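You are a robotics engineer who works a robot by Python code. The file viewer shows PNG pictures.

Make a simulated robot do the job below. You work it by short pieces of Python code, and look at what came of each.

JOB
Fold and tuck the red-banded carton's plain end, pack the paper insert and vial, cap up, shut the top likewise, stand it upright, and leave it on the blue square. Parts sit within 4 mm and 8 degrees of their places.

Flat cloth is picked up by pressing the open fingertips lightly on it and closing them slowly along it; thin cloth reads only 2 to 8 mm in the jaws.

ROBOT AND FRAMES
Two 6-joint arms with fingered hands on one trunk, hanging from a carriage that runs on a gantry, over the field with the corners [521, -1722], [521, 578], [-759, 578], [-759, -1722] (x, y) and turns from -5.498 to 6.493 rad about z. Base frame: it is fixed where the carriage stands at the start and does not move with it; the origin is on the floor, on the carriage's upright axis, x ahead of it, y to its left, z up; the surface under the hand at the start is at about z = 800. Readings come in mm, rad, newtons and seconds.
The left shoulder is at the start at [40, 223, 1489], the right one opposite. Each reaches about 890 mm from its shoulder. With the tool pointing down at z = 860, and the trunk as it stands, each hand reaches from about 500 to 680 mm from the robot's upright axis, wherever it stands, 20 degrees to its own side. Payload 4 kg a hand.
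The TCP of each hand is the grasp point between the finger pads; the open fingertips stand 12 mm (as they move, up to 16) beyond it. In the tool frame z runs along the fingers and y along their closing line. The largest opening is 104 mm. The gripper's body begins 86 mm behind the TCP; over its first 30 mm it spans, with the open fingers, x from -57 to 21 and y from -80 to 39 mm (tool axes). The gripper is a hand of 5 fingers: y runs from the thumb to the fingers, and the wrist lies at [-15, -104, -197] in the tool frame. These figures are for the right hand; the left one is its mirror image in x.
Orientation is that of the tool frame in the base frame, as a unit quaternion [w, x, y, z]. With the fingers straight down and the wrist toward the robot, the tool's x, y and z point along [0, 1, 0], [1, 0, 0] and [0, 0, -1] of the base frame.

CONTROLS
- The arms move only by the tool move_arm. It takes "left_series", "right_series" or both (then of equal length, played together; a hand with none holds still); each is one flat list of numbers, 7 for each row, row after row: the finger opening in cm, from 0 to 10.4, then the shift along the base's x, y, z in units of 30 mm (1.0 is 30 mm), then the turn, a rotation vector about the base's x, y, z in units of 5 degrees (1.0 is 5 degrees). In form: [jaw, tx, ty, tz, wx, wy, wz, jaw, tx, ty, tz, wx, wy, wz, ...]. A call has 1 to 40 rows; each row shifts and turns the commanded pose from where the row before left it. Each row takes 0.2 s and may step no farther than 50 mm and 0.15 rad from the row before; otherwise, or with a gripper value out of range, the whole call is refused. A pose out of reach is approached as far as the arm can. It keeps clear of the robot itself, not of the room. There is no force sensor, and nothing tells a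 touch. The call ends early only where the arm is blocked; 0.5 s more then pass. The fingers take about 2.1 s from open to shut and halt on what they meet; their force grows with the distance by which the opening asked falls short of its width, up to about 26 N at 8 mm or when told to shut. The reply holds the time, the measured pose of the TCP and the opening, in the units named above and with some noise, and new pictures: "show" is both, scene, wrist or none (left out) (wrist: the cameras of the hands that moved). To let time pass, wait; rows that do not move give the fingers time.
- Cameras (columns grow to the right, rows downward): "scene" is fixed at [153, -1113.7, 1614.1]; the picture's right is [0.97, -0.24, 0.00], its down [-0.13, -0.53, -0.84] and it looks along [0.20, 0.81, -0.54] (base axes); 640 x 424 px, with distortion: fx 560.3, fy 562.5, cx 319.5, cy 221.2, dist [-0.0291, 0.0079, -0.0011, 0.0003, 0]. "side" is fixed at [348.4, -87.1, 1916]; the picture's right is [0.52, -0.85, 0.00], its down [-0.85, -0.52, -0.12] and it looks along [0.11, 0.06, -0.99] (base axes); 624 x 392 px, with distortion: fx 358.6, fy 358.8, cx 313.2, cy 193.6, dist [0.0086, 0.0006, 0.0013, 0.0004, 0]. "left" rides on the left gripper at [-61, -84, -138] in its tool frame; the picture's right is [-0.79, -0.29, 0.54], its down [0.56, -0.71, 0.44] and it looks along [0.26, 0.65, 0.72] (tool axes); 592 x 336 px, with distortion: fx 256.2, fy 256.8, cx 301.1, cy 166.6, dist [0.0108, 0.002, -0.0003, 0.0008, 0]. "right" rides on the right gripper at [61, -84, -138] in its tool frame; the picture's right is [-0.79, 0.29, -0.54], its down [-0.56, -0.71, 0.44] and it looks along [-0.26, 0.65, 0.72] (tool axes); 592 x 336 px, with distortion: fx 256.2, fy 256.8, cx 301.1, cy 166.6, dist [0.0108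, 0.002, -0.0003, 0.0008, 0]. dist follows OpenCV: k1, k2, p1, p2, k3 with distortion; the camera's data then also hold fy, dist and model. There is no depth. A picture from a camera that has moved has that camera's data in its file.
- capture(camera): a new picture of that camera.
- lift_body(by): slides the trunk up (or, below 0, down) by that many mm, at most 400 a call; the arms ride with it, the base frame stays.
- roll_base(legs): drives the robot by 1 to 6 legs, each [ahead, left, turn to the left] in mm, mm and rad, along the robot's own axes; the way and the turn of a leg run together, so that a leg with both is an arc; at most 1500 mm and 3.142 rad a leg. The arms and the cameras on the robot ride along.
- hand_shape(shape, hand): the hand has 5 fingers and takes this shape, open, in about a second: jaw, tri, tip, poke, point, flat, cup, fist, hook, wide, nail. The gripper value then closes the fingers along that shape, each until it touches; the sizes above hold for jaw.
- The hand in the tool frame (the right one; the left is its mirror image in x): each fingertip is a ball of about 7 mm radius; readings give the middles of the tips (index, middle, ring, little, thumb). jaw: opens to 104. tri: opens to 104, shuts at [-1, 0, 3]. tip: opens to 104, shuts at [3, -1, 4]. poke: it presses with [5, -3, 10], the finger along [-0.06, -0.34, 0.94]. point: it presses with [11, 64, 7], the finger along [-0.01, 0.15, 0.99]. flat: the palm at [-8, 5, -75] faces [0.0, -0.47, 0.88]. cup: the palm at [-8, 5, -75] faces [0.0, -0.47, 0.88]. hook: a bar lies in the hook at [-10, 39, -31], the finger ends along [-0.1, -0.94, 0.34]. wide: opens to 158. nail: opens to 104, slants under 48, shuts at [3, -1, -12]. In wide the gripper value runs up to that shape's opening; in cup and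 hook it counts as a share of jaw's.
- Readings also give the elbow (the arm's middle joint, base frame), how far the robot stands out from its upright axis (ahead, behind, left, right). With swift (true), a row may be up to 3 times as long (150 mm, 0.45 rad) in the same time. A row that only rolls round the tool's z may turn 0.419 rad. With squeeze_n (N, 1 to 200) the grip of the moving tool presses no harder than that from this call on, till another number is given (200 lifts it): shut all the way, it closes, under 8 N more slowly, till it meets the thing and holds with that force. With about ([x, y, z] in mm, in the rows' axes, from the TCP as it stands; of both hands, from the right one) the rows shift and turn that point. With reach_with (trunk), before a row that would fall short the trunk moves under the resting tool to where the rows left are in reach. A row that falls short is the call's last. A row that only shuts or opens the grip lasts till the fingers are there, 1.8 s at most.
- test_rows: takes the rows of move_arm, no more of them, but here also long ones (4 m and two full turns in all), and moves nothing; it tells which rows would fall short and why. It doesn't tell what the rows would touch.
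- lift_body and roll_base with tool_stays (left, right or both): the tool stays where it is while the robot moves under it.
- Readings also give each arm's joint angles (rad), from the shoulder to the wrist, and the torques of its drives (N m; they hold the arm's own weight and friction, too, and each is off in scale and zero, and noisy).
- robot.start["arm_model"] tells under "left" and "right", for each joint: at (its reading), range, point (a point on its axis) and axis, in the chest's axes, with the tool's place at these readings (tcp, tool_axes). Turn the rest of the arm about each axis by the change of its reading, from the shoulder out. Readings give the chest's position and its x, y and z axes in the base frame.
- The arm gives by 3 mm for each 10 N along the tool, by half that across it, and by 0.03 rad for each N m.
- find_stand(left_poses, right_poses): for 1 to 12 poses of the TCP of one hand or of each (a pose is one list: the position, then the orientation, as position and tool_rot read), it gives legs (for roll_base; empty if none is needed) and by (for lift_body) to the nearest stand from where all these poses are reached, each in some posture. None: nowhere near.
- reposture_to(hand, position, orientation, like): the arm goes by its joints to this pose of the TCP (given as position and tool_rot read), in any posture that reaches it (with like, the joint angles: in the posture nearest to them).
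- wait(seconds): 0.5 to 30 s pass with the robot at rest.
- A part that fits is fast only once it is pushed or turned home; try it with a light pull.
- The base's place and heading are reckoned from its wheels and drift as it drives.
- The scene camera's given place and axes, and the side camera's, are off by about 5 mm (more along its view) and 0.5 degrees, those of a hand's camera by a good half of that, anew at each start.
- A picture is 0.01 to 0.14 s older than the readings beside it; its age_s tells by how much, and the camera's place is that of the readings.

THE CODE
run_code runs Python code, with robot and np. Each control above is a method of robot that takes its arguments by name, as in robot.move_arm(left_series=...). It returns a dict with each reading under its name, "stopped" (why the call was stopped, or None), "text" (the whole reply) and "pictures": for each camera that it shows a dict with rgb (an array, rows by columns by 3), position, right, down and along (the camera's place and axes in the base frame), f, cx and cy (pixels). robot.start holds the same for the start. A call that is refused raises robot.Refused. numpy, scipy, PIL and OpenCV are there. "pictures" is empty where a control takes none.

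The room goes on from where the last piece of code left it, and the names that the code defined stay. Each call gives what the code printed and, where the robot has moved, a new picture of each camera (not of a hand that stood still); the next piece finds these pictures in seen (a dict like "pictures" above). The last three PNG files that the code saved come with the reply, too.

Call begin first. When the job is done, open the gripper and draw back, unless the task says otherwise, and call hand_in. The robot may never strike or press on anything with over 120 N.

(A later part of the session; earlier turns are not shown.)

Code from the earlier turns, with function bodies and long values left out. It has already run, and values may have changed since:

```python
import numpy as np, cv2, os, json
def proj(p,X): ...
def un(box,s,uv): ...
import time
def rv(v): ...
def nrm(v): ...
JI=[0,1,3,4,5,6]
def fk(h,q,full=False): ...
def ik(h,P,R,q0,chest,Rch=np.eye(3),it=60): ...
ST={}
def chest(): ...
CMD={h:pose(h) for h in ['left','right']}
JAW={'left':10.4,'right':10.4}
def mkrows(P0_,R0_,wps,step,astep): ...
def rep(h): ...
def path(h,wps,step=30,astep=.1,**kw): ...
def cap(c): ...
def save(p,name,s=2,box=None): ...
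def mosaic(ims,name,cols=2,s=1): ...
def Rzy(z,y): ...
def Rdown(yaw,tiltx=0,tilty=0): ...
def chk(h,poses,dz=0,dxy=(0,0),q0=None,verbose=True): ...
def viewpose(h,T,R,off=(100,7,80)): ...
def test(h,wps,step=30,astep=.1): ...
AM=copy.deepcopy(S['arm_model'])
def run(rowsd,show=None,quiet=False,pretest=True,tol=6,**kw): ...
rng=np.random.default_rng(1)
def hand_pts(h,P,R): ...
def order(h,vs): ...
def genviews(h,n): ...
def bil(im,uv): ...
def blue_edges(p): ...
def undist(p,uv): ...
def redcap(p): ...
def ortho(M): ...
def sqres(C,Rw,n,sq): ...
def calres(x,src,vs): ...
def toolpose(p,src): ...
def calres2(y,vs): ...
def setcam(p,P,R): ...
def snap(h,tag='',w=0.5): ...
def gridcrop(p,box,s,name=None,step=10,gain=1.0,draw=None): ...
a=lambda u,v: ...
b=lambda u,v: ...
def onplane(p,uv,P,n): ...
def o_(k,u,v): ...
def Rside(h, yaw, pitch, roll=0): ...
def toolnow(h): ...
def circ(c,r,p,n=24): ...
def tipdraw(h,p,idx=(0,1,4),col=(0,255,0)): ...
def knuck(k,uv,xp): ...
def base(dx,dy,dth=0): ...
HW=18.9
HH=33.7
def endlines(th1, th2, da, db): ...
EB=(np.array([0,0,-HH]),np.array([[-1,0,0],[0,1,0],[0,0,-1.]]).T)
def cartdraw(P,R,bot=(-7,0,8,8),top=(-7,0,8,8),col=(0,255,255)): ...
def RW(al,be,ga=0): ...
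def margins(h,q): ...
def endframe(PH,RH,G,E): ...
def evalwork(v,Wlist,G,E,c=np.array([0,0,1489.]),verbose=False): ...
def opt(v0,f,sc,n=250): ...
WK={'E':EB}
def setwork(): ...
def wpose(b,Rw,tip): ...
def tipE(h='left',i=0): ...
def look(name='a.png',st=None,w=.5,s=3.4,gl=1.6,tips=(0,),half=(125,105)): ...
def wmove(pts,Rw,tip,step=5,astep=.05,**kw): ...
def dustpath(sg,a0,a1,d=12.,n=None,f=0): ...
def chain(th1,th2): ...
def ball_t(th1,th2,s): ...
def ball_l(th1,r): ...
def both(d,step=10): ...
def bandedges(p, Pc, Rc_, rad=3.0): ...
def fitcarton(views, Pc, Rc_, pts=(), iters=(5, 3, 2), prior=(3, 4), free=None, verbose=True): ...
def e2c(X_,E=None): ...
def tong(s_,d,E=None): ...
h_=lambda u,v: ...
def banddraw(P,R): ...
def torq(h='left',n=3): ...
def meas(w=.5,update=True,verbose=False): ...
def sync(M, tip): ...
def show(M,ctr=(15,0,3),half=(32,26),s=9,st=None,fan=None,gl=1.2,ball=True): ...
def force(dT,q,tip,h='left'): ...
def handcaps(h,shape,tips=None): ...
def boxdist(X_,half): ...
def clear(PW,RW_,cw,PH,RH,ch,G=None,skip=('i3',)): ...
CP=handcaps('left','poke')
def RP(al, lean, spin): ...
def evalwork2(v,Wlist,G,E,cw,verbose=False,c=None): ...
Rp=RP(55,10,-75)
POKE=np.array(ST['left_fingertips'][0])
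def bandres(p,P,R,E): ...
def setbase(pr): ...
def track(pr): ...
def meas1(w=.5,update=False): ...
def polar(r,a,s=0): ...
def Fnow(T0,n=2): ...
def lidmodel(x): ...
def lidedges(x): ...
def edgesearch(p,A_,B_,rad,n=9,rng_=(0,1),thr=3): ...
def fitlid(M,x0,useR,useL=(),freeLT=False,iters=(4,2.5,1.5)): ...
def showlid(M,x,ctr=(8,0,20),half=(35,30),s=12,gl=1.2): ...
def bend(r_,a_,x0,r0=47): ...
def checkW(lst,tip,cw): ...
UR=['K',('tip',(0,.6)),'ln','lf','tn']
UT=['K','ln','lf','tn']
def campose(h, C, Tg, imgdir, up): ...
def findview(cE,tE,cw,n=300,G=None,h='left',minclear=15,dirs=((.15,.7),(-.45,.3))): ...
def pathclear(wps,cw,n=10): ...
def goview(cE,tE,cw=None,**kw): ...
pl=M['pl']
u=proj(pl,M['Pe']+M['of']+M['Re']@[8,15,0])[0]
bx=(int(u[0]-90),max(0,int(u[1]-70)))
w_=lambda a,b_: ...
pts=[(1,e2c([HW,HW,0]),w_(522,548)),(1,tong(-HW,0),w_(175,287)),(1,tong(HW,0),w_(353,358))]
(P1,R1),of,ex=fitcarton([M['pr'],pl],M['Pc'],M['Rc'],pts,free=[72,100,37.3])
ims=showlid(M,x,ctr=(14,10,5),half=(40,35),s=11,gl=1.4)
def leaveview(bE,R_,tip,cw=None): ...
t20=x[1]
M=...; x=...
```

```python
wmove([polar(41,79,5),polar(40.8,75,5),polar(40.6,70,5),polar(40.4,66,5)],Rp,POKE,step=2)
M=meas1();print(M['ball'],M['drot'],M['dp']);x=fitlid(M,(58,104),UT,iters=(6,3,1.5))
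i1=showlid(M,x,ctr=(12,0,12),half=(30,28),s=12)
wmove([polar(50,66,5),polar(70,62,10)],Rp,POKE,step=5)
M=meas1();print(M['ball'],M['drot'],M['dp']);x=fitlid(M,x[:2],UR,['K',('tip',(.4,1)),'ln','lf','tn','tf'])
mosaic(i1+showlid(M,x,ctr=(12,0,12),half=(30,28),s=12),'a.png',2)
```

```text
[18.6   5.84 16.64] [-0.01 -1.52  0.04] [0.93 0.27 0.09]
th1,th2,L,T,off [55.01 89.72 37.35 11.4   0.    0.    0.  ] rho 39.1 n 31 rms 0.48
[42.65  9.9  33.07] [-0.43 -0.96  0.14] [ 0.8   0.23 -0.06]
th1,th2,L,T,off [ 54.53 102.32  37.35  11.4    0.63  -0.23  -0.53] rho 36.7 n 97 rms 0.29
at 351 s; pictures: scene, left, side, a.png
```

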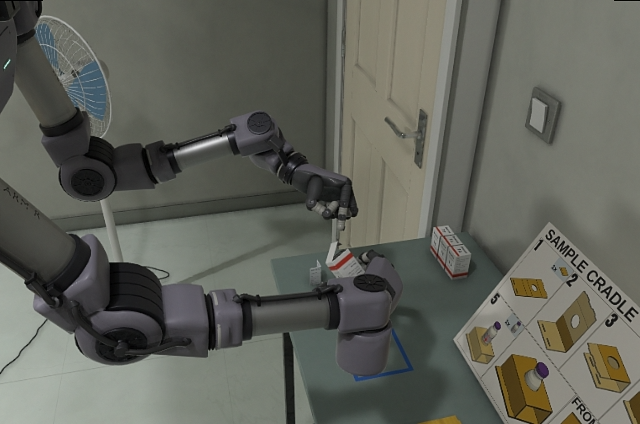

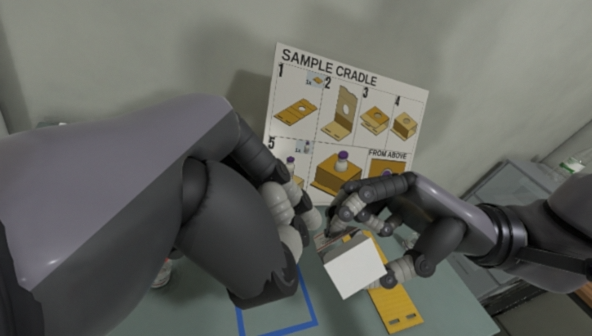

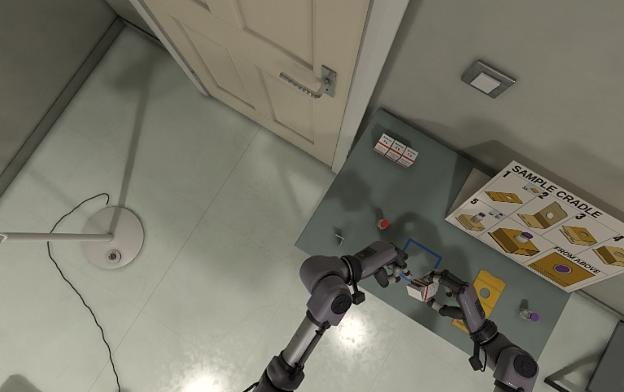

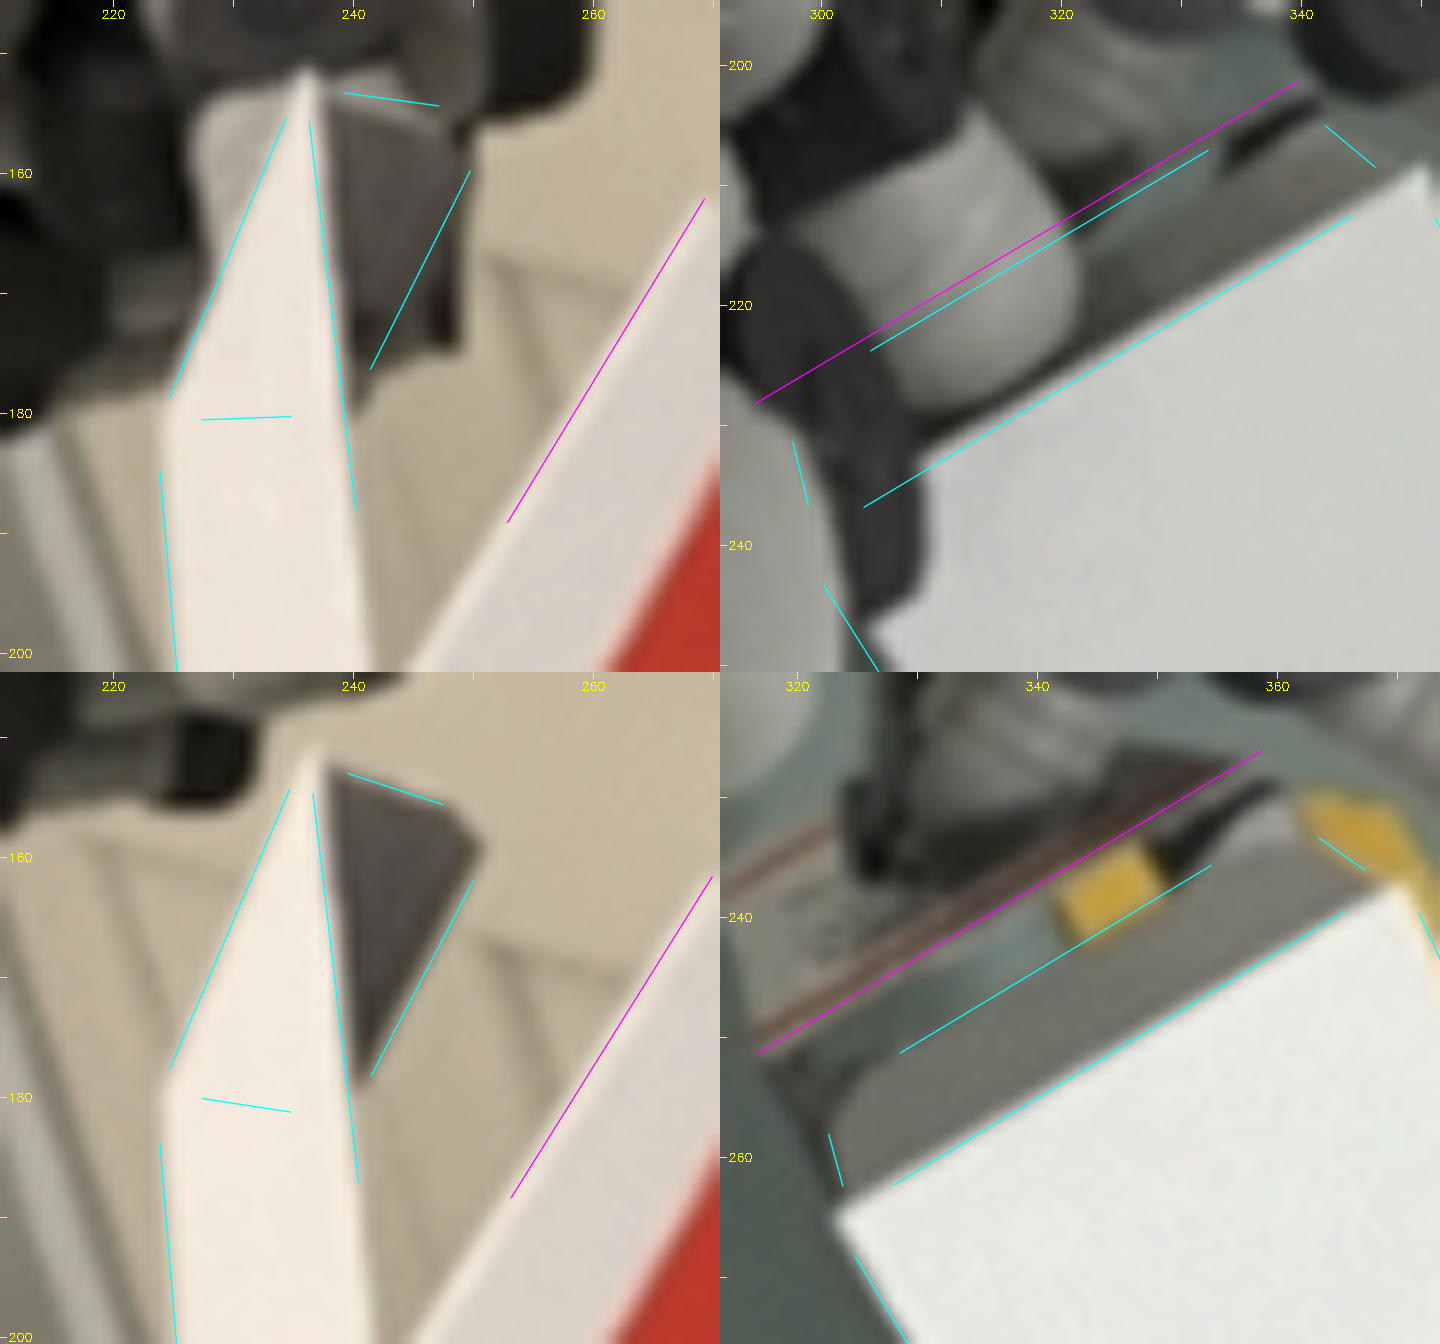

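```python
wmove([polar(55,66,5),polar(45,66,5)],Rp,POKE,step=5)
T0=torq()
for r_ in (41.5,40.3,39.3):
    wmove([polar(r_,66,5)],Rp,POKE,step=1.2)
    F=Fnow(T0,2);M=meas1(w=0);print(r_,'F',F,M['ball'],np.hypot(M['ball'][0]+HW,M['ball'][2]),M['drot'],M['dp'])
    if np.linalg.norm(F)>1.5:break
wmove([polar(50,66,5),polar(70,62,10)],Rp,POKE,step=5)
M=meas1();print(M['ball'],M['drot'],M['dp']);x=fitlid(M,x[:2]+[0,3],UR,['K',('tip',(.4,1)),'ln','lf','tn','tf'])
mosaic(showlid(M,x,ctr=(12,0,12),half=(30,28),s=12),'a.png',2)
```

```text
41.5 F [ 0.06 -0.14  0.12] [19.98  6.65 17.72] 42.73043847626736 [-0.4  -0.94  0.22] [ 0.78  0.24 -0.04]
40.3 F [-0.5   0.23 -0.11] [19.64  6.91 16.69] 41.99654065097741 [-1.   -1.99 -0.51] [0.71 0.2  0.12]
39.3 F [-1.03 -0.1   0.08] [19.51  6.69 16.23] 41.69486477831434 [-0.96 -2.71 -0.61] [0.92 0.21 0.2 ]
[42.69 11.01 32.63] [-0.57 -1.48  1.09] [ 0.75  0.49 -0.03]
th1,th2,L,T,off [ 53.32 102.57  37.35  11.4    0.76  -0.28  -0.36] rho 36.6 n 98 rms 0.32
at 362 s; pictures: scene, right, side, a.png
```

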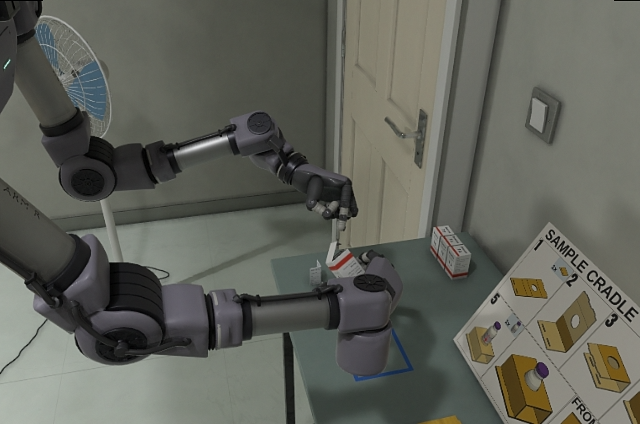

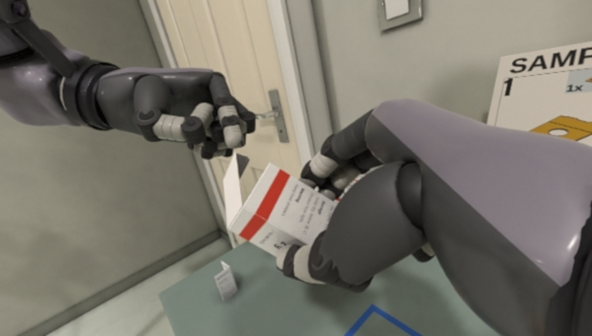

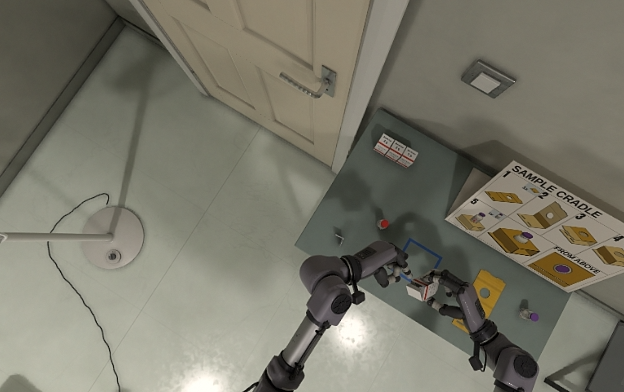

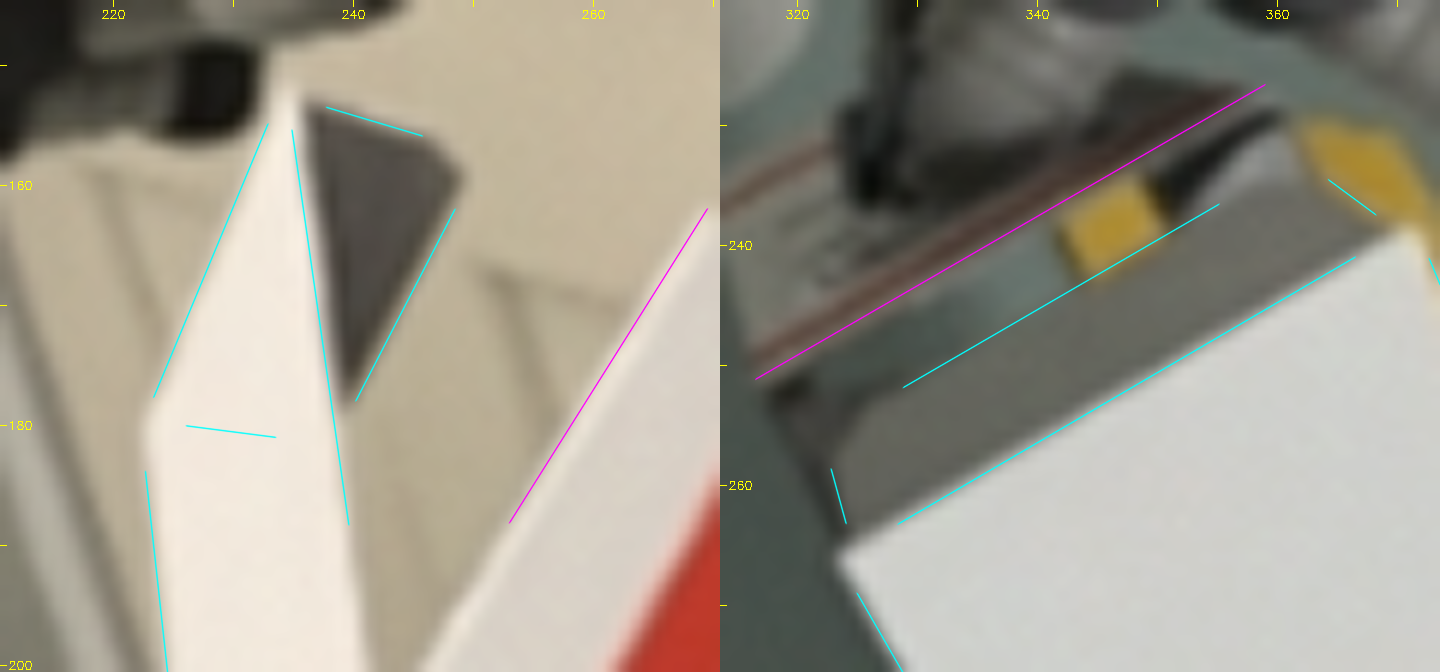

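```python
M=meas1(update=True);setbase(M['pr'])
Rq=RP(50,10,-75)
wmove([[25,3,45],[0,0,42]],Rq,POKE,step=6,astep=.08)
M=meas1();sync(M,POKE)
RB=7.5
wmove([ball_l(t,31) for t in (50,56,62,67)],Rq,POKE,step=3)
T0=torq();ims=[];x[:2]=68,103
for t in (71,73.5,76,79):
    wmove([ball_l(t,31)],Rq,POKE,step=1.5)
    F=Fnow(T0,1);M=meas1(w=0);print(t,'F',F,M['ball'],M['drot']);x=fitlid(M,(x[0]+1.5,x[1]),['K','ln','lf','tn'],iters=(3,1.5))
    ims+=showlid(M,x,ctr=(14,0,4),half=(25,25),s=12)[:1]
    if np.linalg.norm(F)>2.5 or np.abs(M['drot']).max()>2.5:break
mosaic(ims,'a.png',2)
```

```text
ball [-0.91  2.04 41.29] off [ 0.93 -1.01  0.14]
71 F [ 0.46 -0.02 -0.89] [10.67 -2.4  17.85] [ 1.28  0.51 -0.64]
th1,th2,L,T,off [ 72.74 105.16  37.35  11.4    0.     0.     0.  ] rho 36.1 n 30 rms 0.52
73.5 F [ 0.06 -0.17 -0.63] [11.15 -1.6  17.61] [ 0.12  0.34 -0.49]
th1,th2,L,T,off [ 74.97 105.67  37.35  11.4    0.     0.     0.  ] rho 36.0 n 29 rms 0.44
76 F [ 0.16 -0.2  -0.23] [11.92 -1.26 16.23] [ 0.02  0.33 -0.44]
th1,th2,L,T,off [ 78.03 106.17  37.35  11.4    0.     0.     0.  ] rho 35.9 n 29 rms 0.47
79 F [ 0.06 -0.07 -0.48] [12.41 -0.86 15.13] [ 0.06  0.33 -0.41]
th1,th2,L,T,off [ 80.51 105.16  37.35  11.4    0.     0.     0.  ] rho 36.1 n 29 rms 0.60
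at 373 s; pictures: scene, right, left, side, a.png
```

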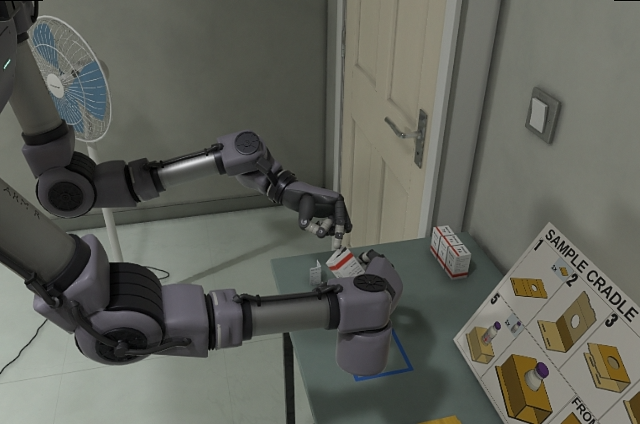

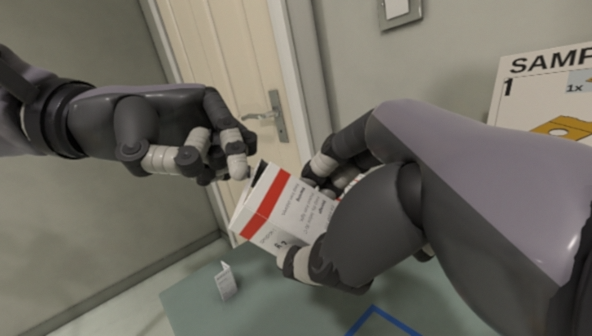

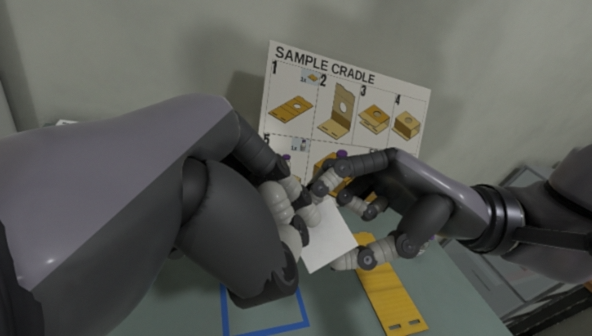

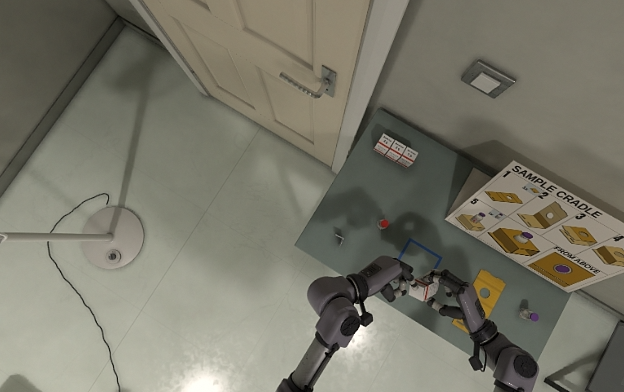

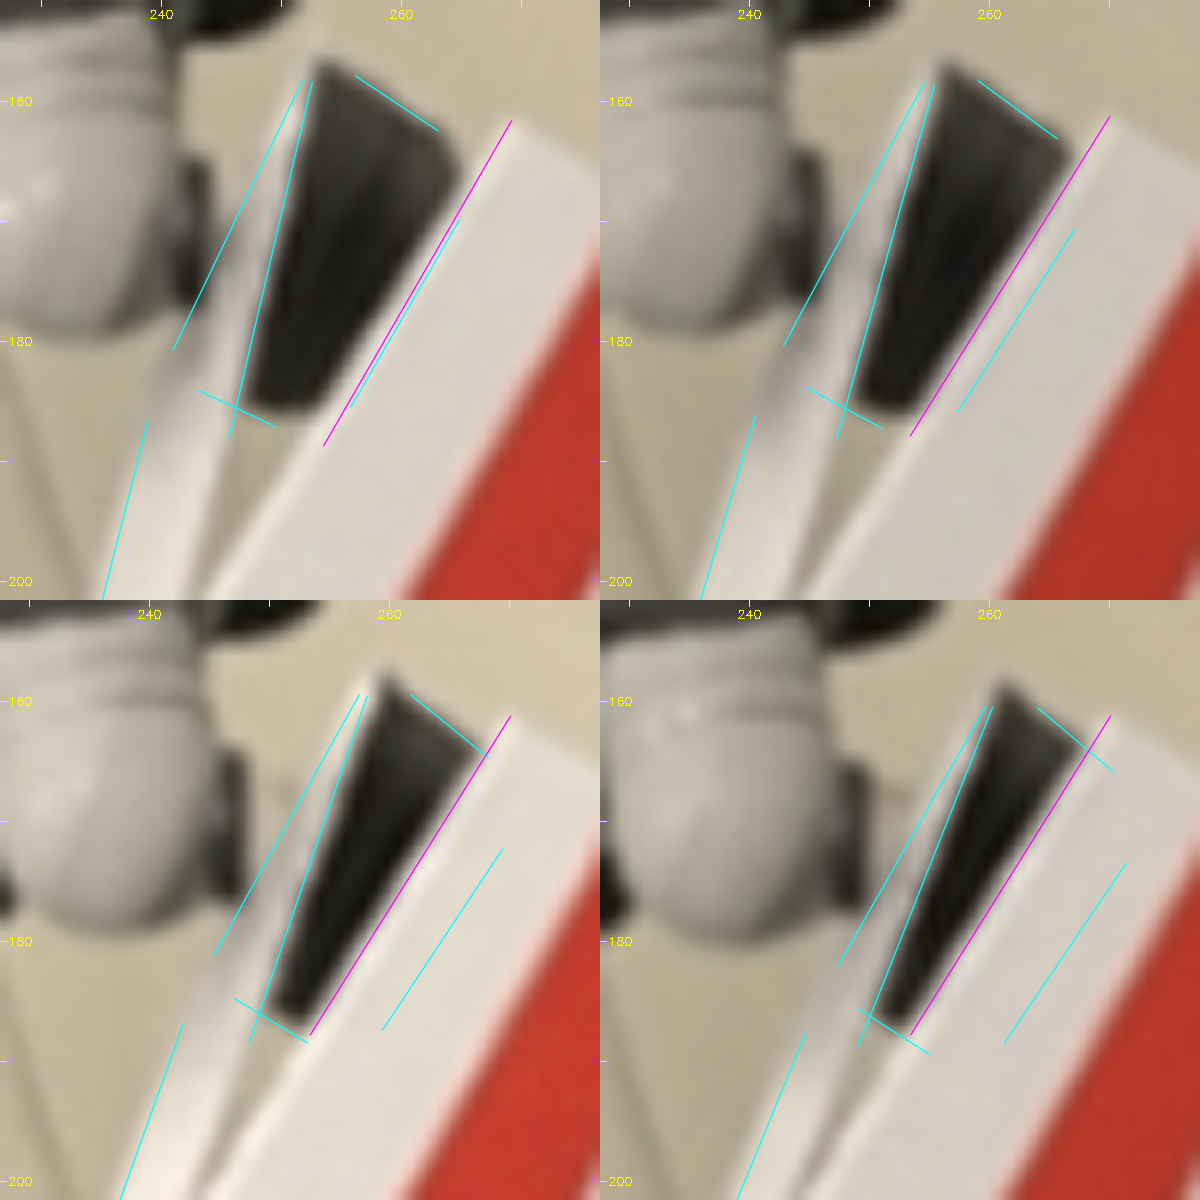

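```python
ims=[]
for t in (82,85,87.5,90,92):
    wmove([ball_l(t,30.5)],Rq,POKE,step=1.5)
    F=Fnow(T0,2);M=meas1(w=0);print(t,'F',F,M['ball'],M['drot'],M['dp'])
    ims+=show(M,ctr=(10,0,2),half=(25,25),s=12,ball=False)[:1]
    if np.linalg.norm(F)>3 or np.abs(M['drot']).max()>2.5:break
mosaic(ims,'a.png',3)
```

```text
82 F [ 0.11 -0.34 -0.57] [11.84 -1.25 12.82] [ 0.    0.29 -0.57] [-0.25 -0.48 -0.02]
85 F [ 0.2  -0.34 -1.63] [12.83 -1.15 10.9 ] [-0.02  0.26 -0.42] [-0.27 -0.39 -0.02]
87.5 F [ 0.24 -0.49 -0.96] [13.84 -1.14  9.68] [-0.03  0.26 -0.48] [-0.27 -0.41 -0.01]
90 F [ 0.59 -0.61 -2.82] [11.91  0.54  8.61] [-0.13  0.14 -0.34] [-0.24 -0.42  0.11]
92 F [ 0.09 -0.25 -1.11] [11.51  0.55  9.85] [-0.06 -0.18 -0.33] [-0.27 -0.42  0.16]
at 381 s; pictures: scene, left, side, a.png
```

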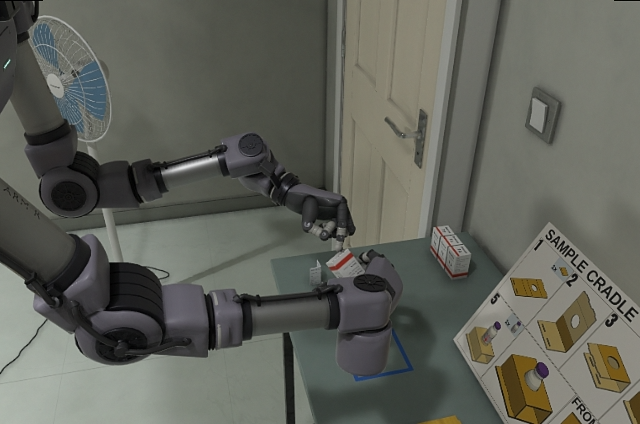

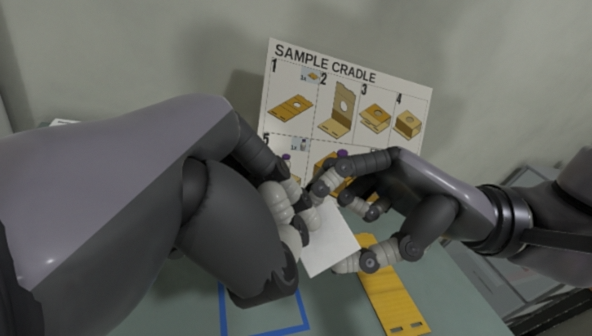

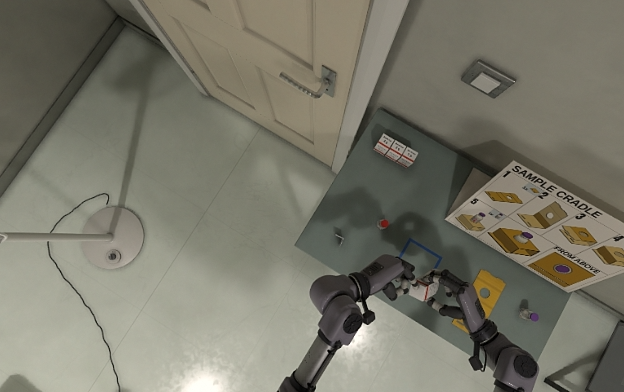

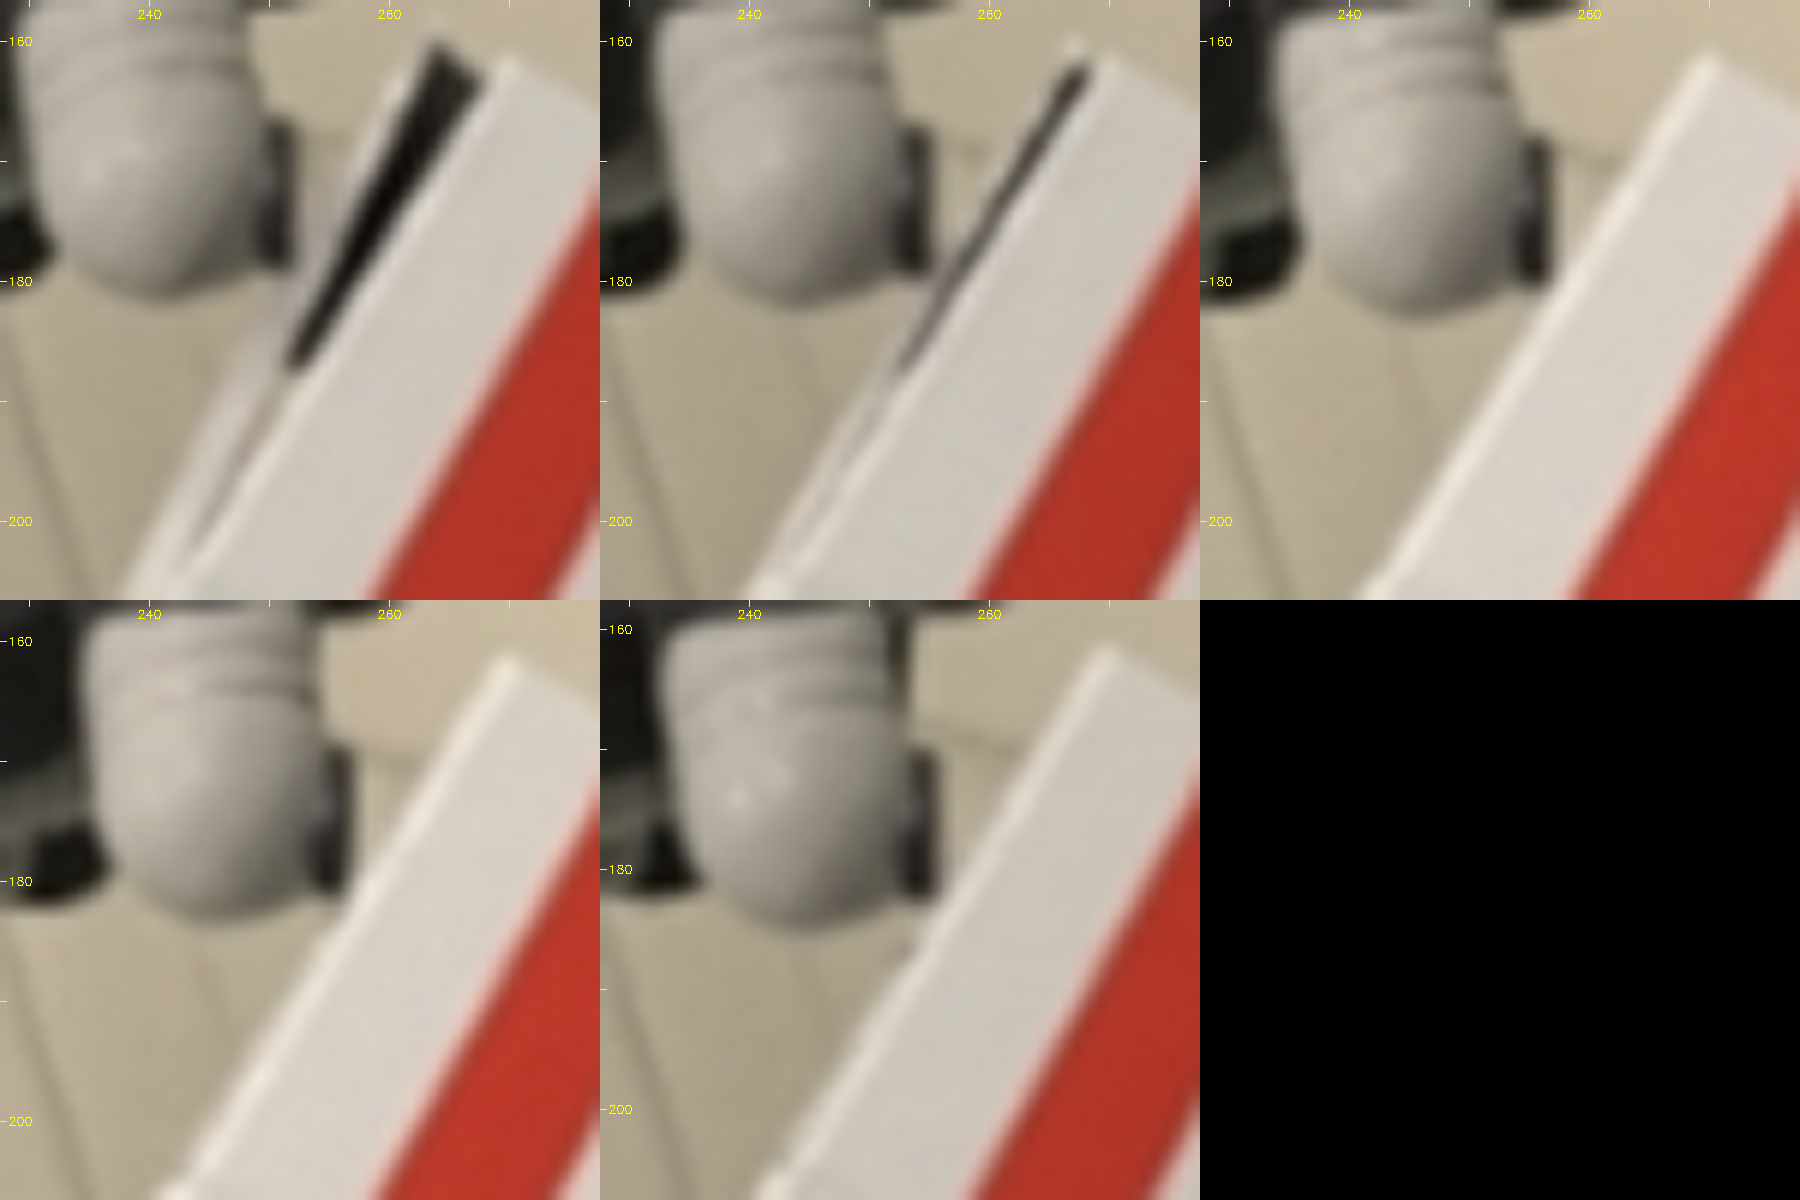

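```python
wmove([[11,0,22]],Rq,POKE,step=3)
Rq2=RP(12,5,-70)
checkW([([10,0,22],Rq2),([10,0,5],Rq2)],POKE,CP)
wmove([[10,0,22]],Rq2,POKE,step=5,astep=.07)
M=meas1();POKE=np.array(ST['left_fingertips'][0]);sync(M,POKE);print(POKE)
wmove([[10,-1,11]],Rq2,POKE,step=3);T0=torq()
for e_ in (8,6.5,5,3.5,2):
    wmove([[10,-1,e_]],Rq2,POKE,step=1.5)
    F=Fnow(T0,1);M=meas1(w=0);print(e_,'F',F,M['ball'],M['drot'],M['dp'],ST['left_fingertips'][0])
    if np.linalg.norm(F)>3.8 or np.abs(M['drot']).max()>2.5:break
i1=show(M,ctr=(5,0,2),half=(35,30),s=8,ball=False)
wmove([[10,-1,15],[20,20,50]],Rq2,POKE,step=4)
mosaic(i1,'a.png')
goview((50,95,45),(5,5,-3),dirs=((.3,.6),(-.25,.2)))
M=meas(update=True,verbose=True);setbase(M['pr'])
pl=M['pl'];u=proj(pl,M['Pe']+M['of']+M['Re']@[0,0,-5])[0]
gridcrop(pl,(u[0]-100,u[1]-80,u[0]+100,u[1]+80),6,'b.png',gain=1.2)
```

```text
[10  0 22] [-0.18 -0.14  0.    1.78  1.4  -0.36 -0.87] e 0.000/0.000 m 0.04 {'hh': ('38.9', 'i3', 'i3'), 'cart': ('28.2', 'i2'), 'zW': 1026, 'zH': 984, 'xmax': 462}
[10  0  5] [-0.15 -0.14  0.    1.71  1.5  -0.35 -0.97] e 0.000/0.000 m 0.05 {'hh': ('22.5', 'i3', 'i3'), 'cart': ('11.2', 'i2'), 'zW': 1014, 'zH': 984, 'xmax': 462}
ball [11.86 -0.17 23.85] off [ 0.98 -1.51 -0.96]
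[-4.5  0.6  2.5]
8 F [ 0.49 -0.27 -1.1 ] [ 9.58 -1.72  7.05] [-0.05  0.24 -0.47] [-0.27 -0.39 -0.03] [-4.8, -0.3, 3.4]
6.5 F [ 0.35 -0.04 -1.79] [ 9.19 -2.42  6.79] [ 0.43  0.92 -0.29] [-0.32 -0.43  0.18] [-4.8, -0.3, 3.4]
5 F [ 0.55 -0.32 -3.73] [ 9.15 -2.31  6.97] [-0.04  1.38 -0.14] [-0.42 -0.47  0.41] [-5.4, 0.5, 2.5]
3.5 F [ 0.78 -0.98 -6.41] [ 8.97 -2.76  6.89] [ 0.41  1.41 -0.24] [-0.34 -0.47  0.67] [-5.4, 0.5, 2.5]
50 0.18253255093332904 [ 0.4   0.02  0.    0.85  1.33 -1.58  1.04]
(np.float64(20.6), {'hh': (np.float64(66.0), 'i3', 't2'), 'cart': (np.float64(32.6), 'i3'), 'zW': 960, 'zH': 984, 'xmax': 462})
fit d [-0.29 -0.4   0.29 -0.36 -1.19 -0.56] offs [-0.26  0.19  0.5 ] extra [] n [50, 50] rms 0.17
at 403 s; pictures: scene, left, side, a.png, b.png
```

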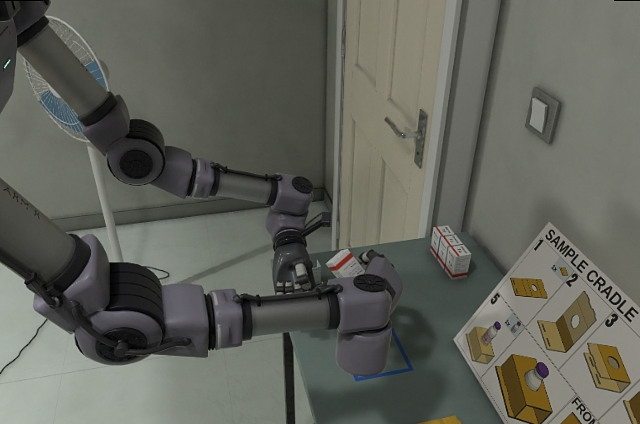

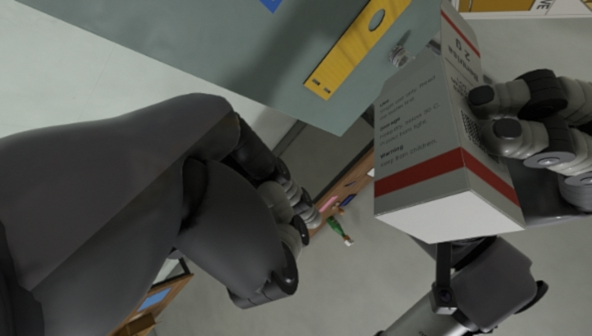

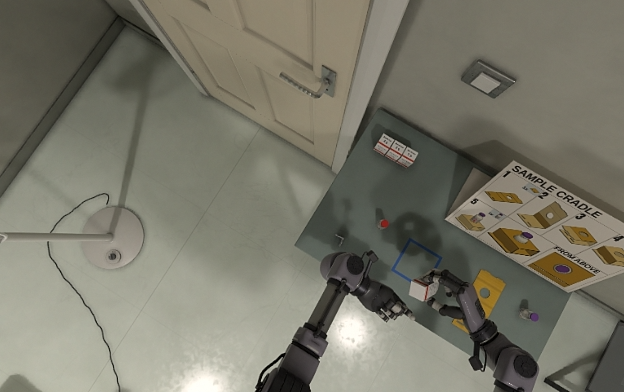

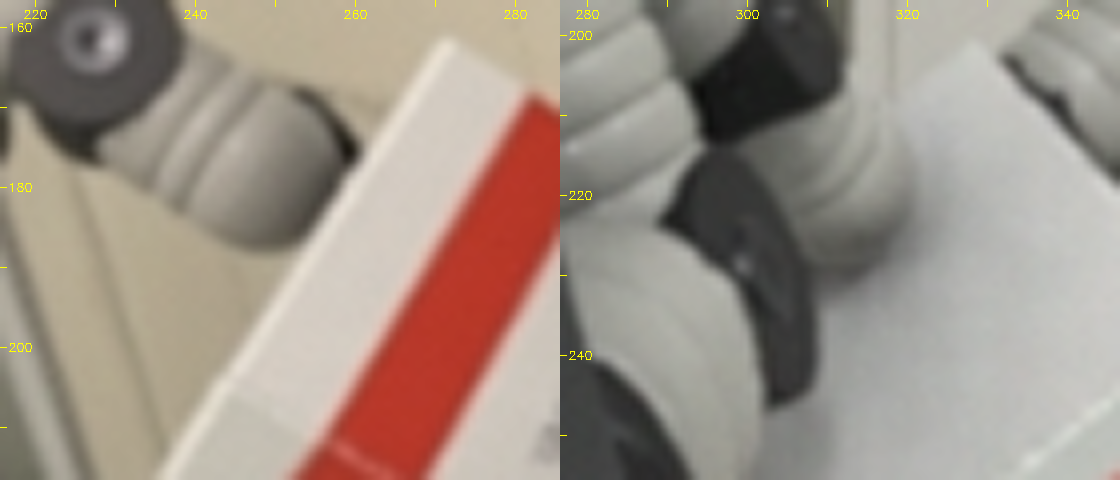

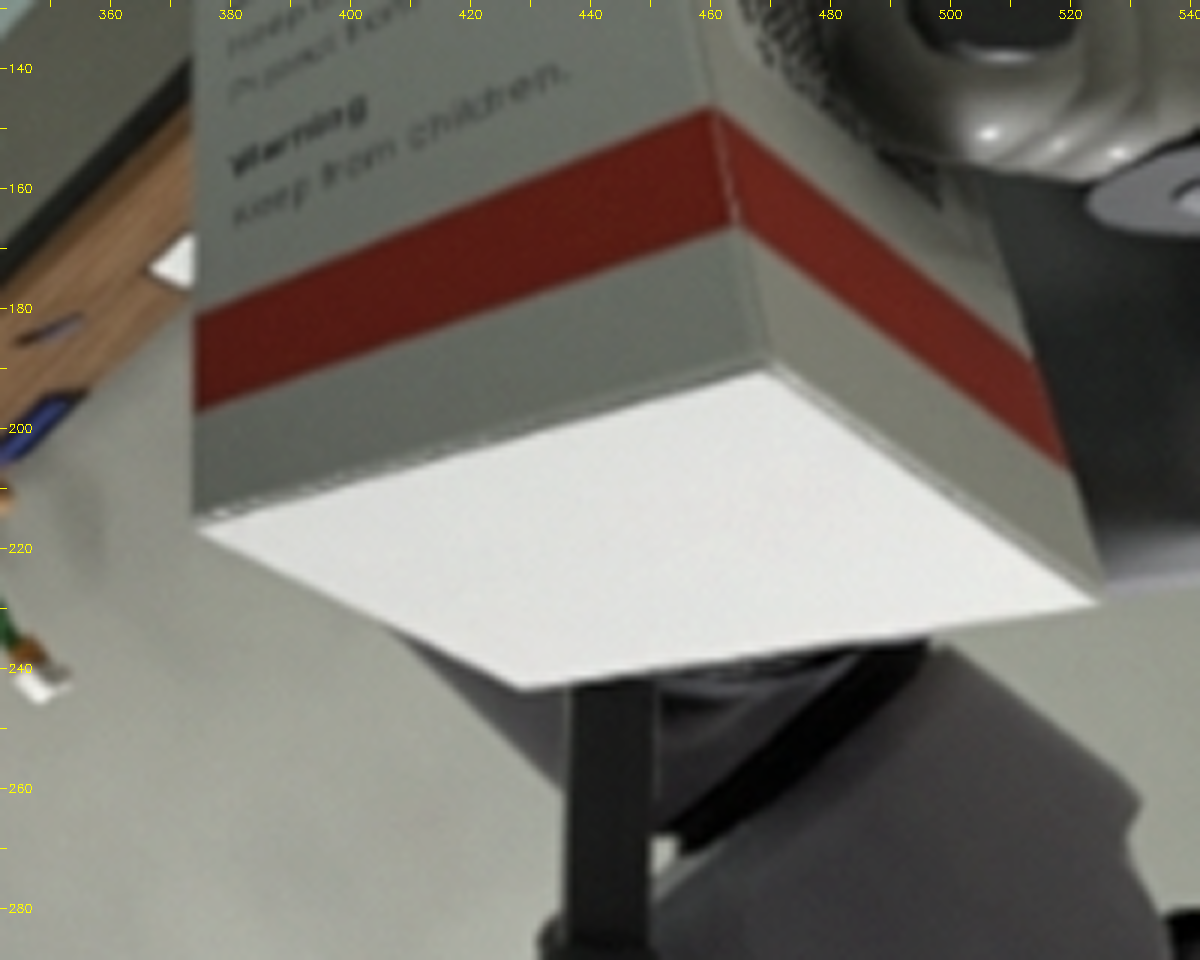

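```python
def Gtop(i,hgt,s0=-1):
    # carton in right tool frame, tips (z=3.5) at height hgt above its bottom
    i=np.radians(i);e=np.array([np.cos(i),0,-np.sin(i)]);f=np.array([0,1.,0]);s=np.cross(e,f)
    R=np.array([f,s,e]).T;return [np.array([-1,-1.5,3.5])-R@np.array([0,s0,hgt-HH]),R]
def fastik(h,P,R,c,q0=None):
    q,e,m=ik(h,P,R,q0 if q0 is not None else [0.3,0,0,1.3,1.1,-1.1,-.8],c,it=22);return margins(h,q)-10*e,q
TRI0=np.array([1,0,3.5]);TIPV=np.array([-3,0,3.5])
def Rins(lam): return rv([np.radians(-lam),0,0])@np.array([[0,1,0],[1,0,0],[0,0,-1.]])
def Rvial(yaw,lam=0): return rv([0,0,np.radians(yaw)])@Rins(lam)
OPS={'ins':([[16,4,10],[14,4,70]],[Rins(l) for l in (25,35,45)],TRI0),
 'vial':([[0,0,5],[0,0,80]],[Rvial(y,l) for y in (-45,-135) for l in (0,20)],TIPV),
 'dust':([[0,-30,10],[0,30,10]],[RP(a_,l,sp) for a_,l,sp in [(0,0,0),(10,10,-30),(10,20,-60),(0,-10,0),(0,-20,0)]],np.array([-5,0,3.])),
 'lid':([[-35,0,45],[30,0,3]],[RP(a_,l,sp) for a_,l,sp in [(0,0,0),(10,10,-30),(20,25,-60),(0,-15,0)]],np.array([-5,0,3.])),
 'hook':([[34,10,-8],[15,5,28]],[RP(a_,l,sp) for a_,l,sp in [(55,10,-75),(55,30,-75),(55,10,-50),(55,30,-60),(55,45,-75)]],np.array([-5,0,3.]))}
def evaltop(v,G,verbose=False):
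    # v: carton x,y relative to the trunk, chest height, yaw of f
    c=np.array([0,0,v[2]]);Rc_=rv([0,0,np.radians(v[3])]);Pc=np.array([v[0],v[1],800.7+HH])
    RH=Rc_@G[1].T;PH=Pc-RH@G[0];m,q=fastik('right',PH,RH,c);ms=[m]
    if verbose:print('H',round(m,2),q)
    if m<0 and not verbose:return m-1
    Pe=Pc+[0,0,HH]
    for n,(bs,Rl,tip) in OPS.items():
        sc=[]
        for R_ in Rl:
            R=Rc_@R_;mm=9;q=None
            for b_ in bs:
                m,q=fastik('left',Pe+Rc_@np.array(b_,float)-R@tip,R,c,q);mm=min(mm,m)
                if mm<0:break
            sc.append(mm)
            if mm>.3 and not verbose:break
        ms.append(max(sc))
        if verbose:print(n,np.array(sc))
        if ms[-1]<-.3 and not verbose:break
    return min(ms)
G2=Gtop(35,31)
t0=time.time();res=[]
for k in range(150):
    v=np.array([rng.uniform(420,600),rng.uniform(0,110),rng.uniform(1300,1500),rng.uniform(-10,50)]);res.append((evaltop(v,G2),v))
    if time.time()-t0>70:break
res.sort(key=lambda a:-a[0])
for r_ in res[:8]:print(r_)
evaltop(res[0][1],G2,True)
```

```text
(np.float64(-0.18432010006060567), array([ 505.42,   17.45, 1498.78,   -7.65]))
(np.float64(-0.32930254152046873), array([ 467.35,   48.4 , 1473.05,   11.41]))
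(np.float64(-0.3374975810969847), array([ 496.49,   44.97, 1487.22,   -3.37]))
(np.float64(-0.3985678273437459), array([ 556.35,   18.57, 1434.95,    3.73]))
(np.float64(-0.47409780859462836), array([ 555.64,   12.45, 1406.71,   -1.39]))
(np.float64(-0.5768546214225896), array([ 499.56,    7.08, 1476.62,   -7.98]))
(np.float64(-0.6101202301591108), array([ 552.11,   23.55, 1463.06,   -7.86]))
(np.float64(-0.6592212993789369), array([ 588.89,    1.99, 1427.18,   -1.75]))
H 0.18 [ 0.34 -0.13  0.    0.61  1.53 -0.5  -0.81]
ins [-2.76 -0.65  0.04]
vial [-3.69 -0.18 -4.45 -6.08]
dust [-1.15  0.1   0.02 -1.37 -2.98]
lid [-2.01 -0.97  0.13 -1.54]
hook [-2.59 -0.97 -2.06 -0.9  -0.13]
at 403 s; pictures: none, as the robot has not moved
```

```python
def testpose(h,q):
    c,Rch=chest();P,R=fk(h,np.array(q,float));P=Rch@P+c;R=Rch@R
    rows=mkrows(*CMD[h],[(P,R,JAW[h])],150,.5)
    t=robot.test_rows(**{h+'_series':[float(x) for row in rows for x in row]})['text'];return P,t.split('\n')[0][:230]
path('left',[(CMD['left'][0]+[0,60,60],CMD['left'][1])],quiet=True)
for q1 in (0,.4,.8,1.2):
    for q2 in (-.25,-.33,-.39):
        print(q1,q2,*testpose('left',[q1,q2,0,1.3-.5*q1,1.2,-1.2,0.5]))
```

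```text
0 -0.25 [ 241.49 -521.72  978.61] left hand would fall short: row 2 (row 2: the arm would meet the robot's body; short by 29.0 mm and 0.105 rad; the last pose is in reach with the trunk moved by -50.0 mm; with reach_with the robot looks for a place from which the 
0 -0.33 [ 241.53 -561.5  1006.15] left hand would fall short: row 2 (row 2: the arm would meet the robot's body; short by 69.0 mm and 0.209 rad; no clear posture reaches the last pose from here; with reach_with the robot looks for a place from which the rows are i
0 -0.39 [ 241.56 -589.82 1028.86] left hand would fall short: row 2 (row 2: the arm would meet the robot's body; short by 98.0 mm and 0.244 rad; no clear posture reaches the last pose from here; with reach_with the robot looks for a place from which the rows are i
0.4 -0.25 [ 386.96 -535.93 1081.59] left hand would fall short: row 2 (row 2: the arm would meet the robot's body; short by 23.0 mm and 0.087 rad; the last pose is in reach with the trunk moved by -50.0 mm; with reach_with the robot looks for a place from which the 
0.4 -0.33 [ 375.77 -580.19 1108.19] left hand would fall short: row 2 (row 2: the arm would meet the robot's body; short by 83.0 mm and 0.262 rad; the last pose is in reach with the trunk moved by -450.0 mm; with reach_with the robot looks for a place from which the
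0.4 -0.39 [ 366.48 -611.79 1130.23] left hand would fall short: row 2 (row 2: the arm would meet the robot's body; short by 119.0 mm and 0.349 rad; the last pose is in reach with the trunk moved by -600.0 mm; with reach_with the robot looks for a place from which th
0.8 -0.25 [ 495.71 -547.33 1228.86] every row is in reach
0.8 -0.33 [ 474.28 -595.18 1249.73] every row is in reach
0.8 -0.39 [ 456.45 -629.41 1267.09] left hand would fall short: row 3 (row 3: the arm would meet the robot's body; short by 114.0 mm and 0.314 rad; the last pose is in reach with the trunk moved by -100.0 mm; with reach_with the robot looks for a place from which th
1.2 -0.25 [ 554.2  -555.46 1405.73] every row is in reach
1.2 -0.33 [ 525.65 -605.87 1416.86] every row is in reach
1.2 -0.39 [ 501.81 -641.99 1426.15] every row is in reach
at 404 s; pictures: scene, left, side
```

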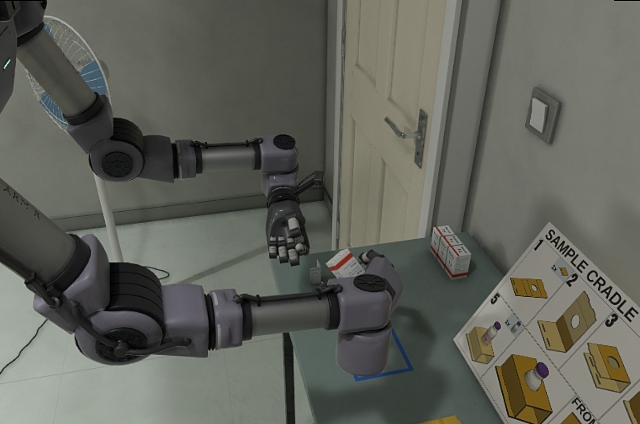

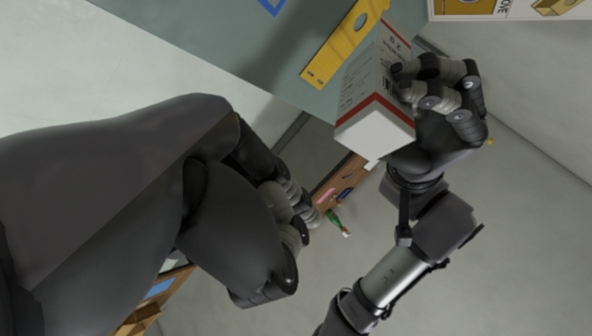

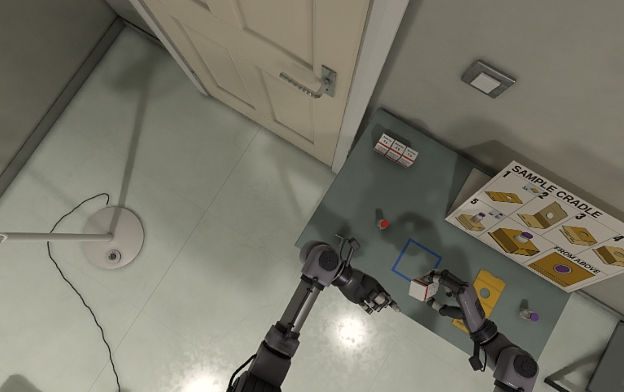

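```python
for q1,q2 in [(.55,-.24),(.6,-.28),(.7,-.3),(.7,-.33),(.9,-.37),(1.0,-.39)]:
    print(q1,q2,testpose('left',[q1,q2,0,1.3-.5*q1,1.2,-1.2,0.5])[1][:40])
for h in AM: AM[h]['range'][1][0]=-0.40
def q2min(q1): return np.interp(q1,[.35,.55,.8,1.05],[-.2,-.23,-.33,-.395])
def margins(h,q):
    m=np.array(AM[h]['range']);lo=q[JI]-m[JI,0];hi=m[JI,1]-q[JI];lo[1]=q[1]-q2min(q[0])
    mm=np.minimum(lo,hi);mm[1]*=3;mm[2]=min(mm[2],q[3]-.3)
    return min(mm.min(),abs(q[5])-.2)
def fastik(h,P,R,c,q0=None):
    q,e,m=ik(h,P,R,q0 if q0 is not None else [0.6,0,0,1.2,1.0,-1.2,-.8],c,it=22);return margins(h,q)-10*e,q
def besty(v,G):
    c=np.array([0,0,v[2]]);Rc_=rv([0,0,np.radians(v[3])]);RH=Rc_@G[1].T;y=50.
    for k in range(3):
        m,q=fastik('right',np.array([v[0],y,800.7+HH])-RH@G[0],RH,c);y+=np.clip((q[1]-q2min(q[0])-.05)*520,-80,80)
    return y
t0=time.time();res=[]
for k in range(400):
    v=np.array([rng.uniform(520,720),0,rng.uniform(1080,1400),rng.uniform(-10,55)]);v[1]=besty(v,G2);res.append((evaltop(v,G2),v))
    if time.time()-t0>90:break
res.sort(key=lambda a:-a[0]);print(len(res))
for r_ in res[:8]:print(r_)
evaltop(res[0][1],G2,True)
```

```text
0.55 -0.24 every row is in reach
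0.6 -0.28 every row is in reach
0.7 -0.3 every row is in reach
0.7 -0.33 every row is in reach
0.9 -0.37 every row is in reach
1.0 -0.39 every row is in reach
400
(np.float64(0.18708621361021668), array([ 671.48,  115.49, 1241.5 ,   12.39]))
(np.float64(0.17585772722214815), array([ 658.48,   92.18, 1287.22,    8.7 ]))
(np.float64(0.17449422150655194), array([ 659.6 ,  114.67, 1234.83,   16.26]))
(np.float64(0.1676424426306638), array([ 654.78,  132.47, 1220.81,   20.35]))
(np.float64(0.16762710198836386), array([ 680.69,  146.09, 1092.73,   23.1 ]))
(np.float64(0.15655133621043404), array([ 684.54,   92.12, 1200.96,   10.5 ]))
(np.float64(0.15170850619775758), array([ 692.05,   67.44, 1208.98,    5.42]))
(np.float64(0.15110971213311447), array([ 710.96,   79.21, 1093.3 ,    7.23]))
H 0.19 [ 0.89 -0.29  0.    0.53  0.85 -0.83 -0.11]
ins [0.16 0.31 0.48]
vial [ 0.29  0.43 -1.93 -3.8 ]
dust [0.37 0.77 0.14 0.37 0.27]
lid [-0.65  0.68  0.32 -0.53]
hook [-0.48  0.41 -0.68  0.42  0.59]
at 404 s; pictures: scene, side
```

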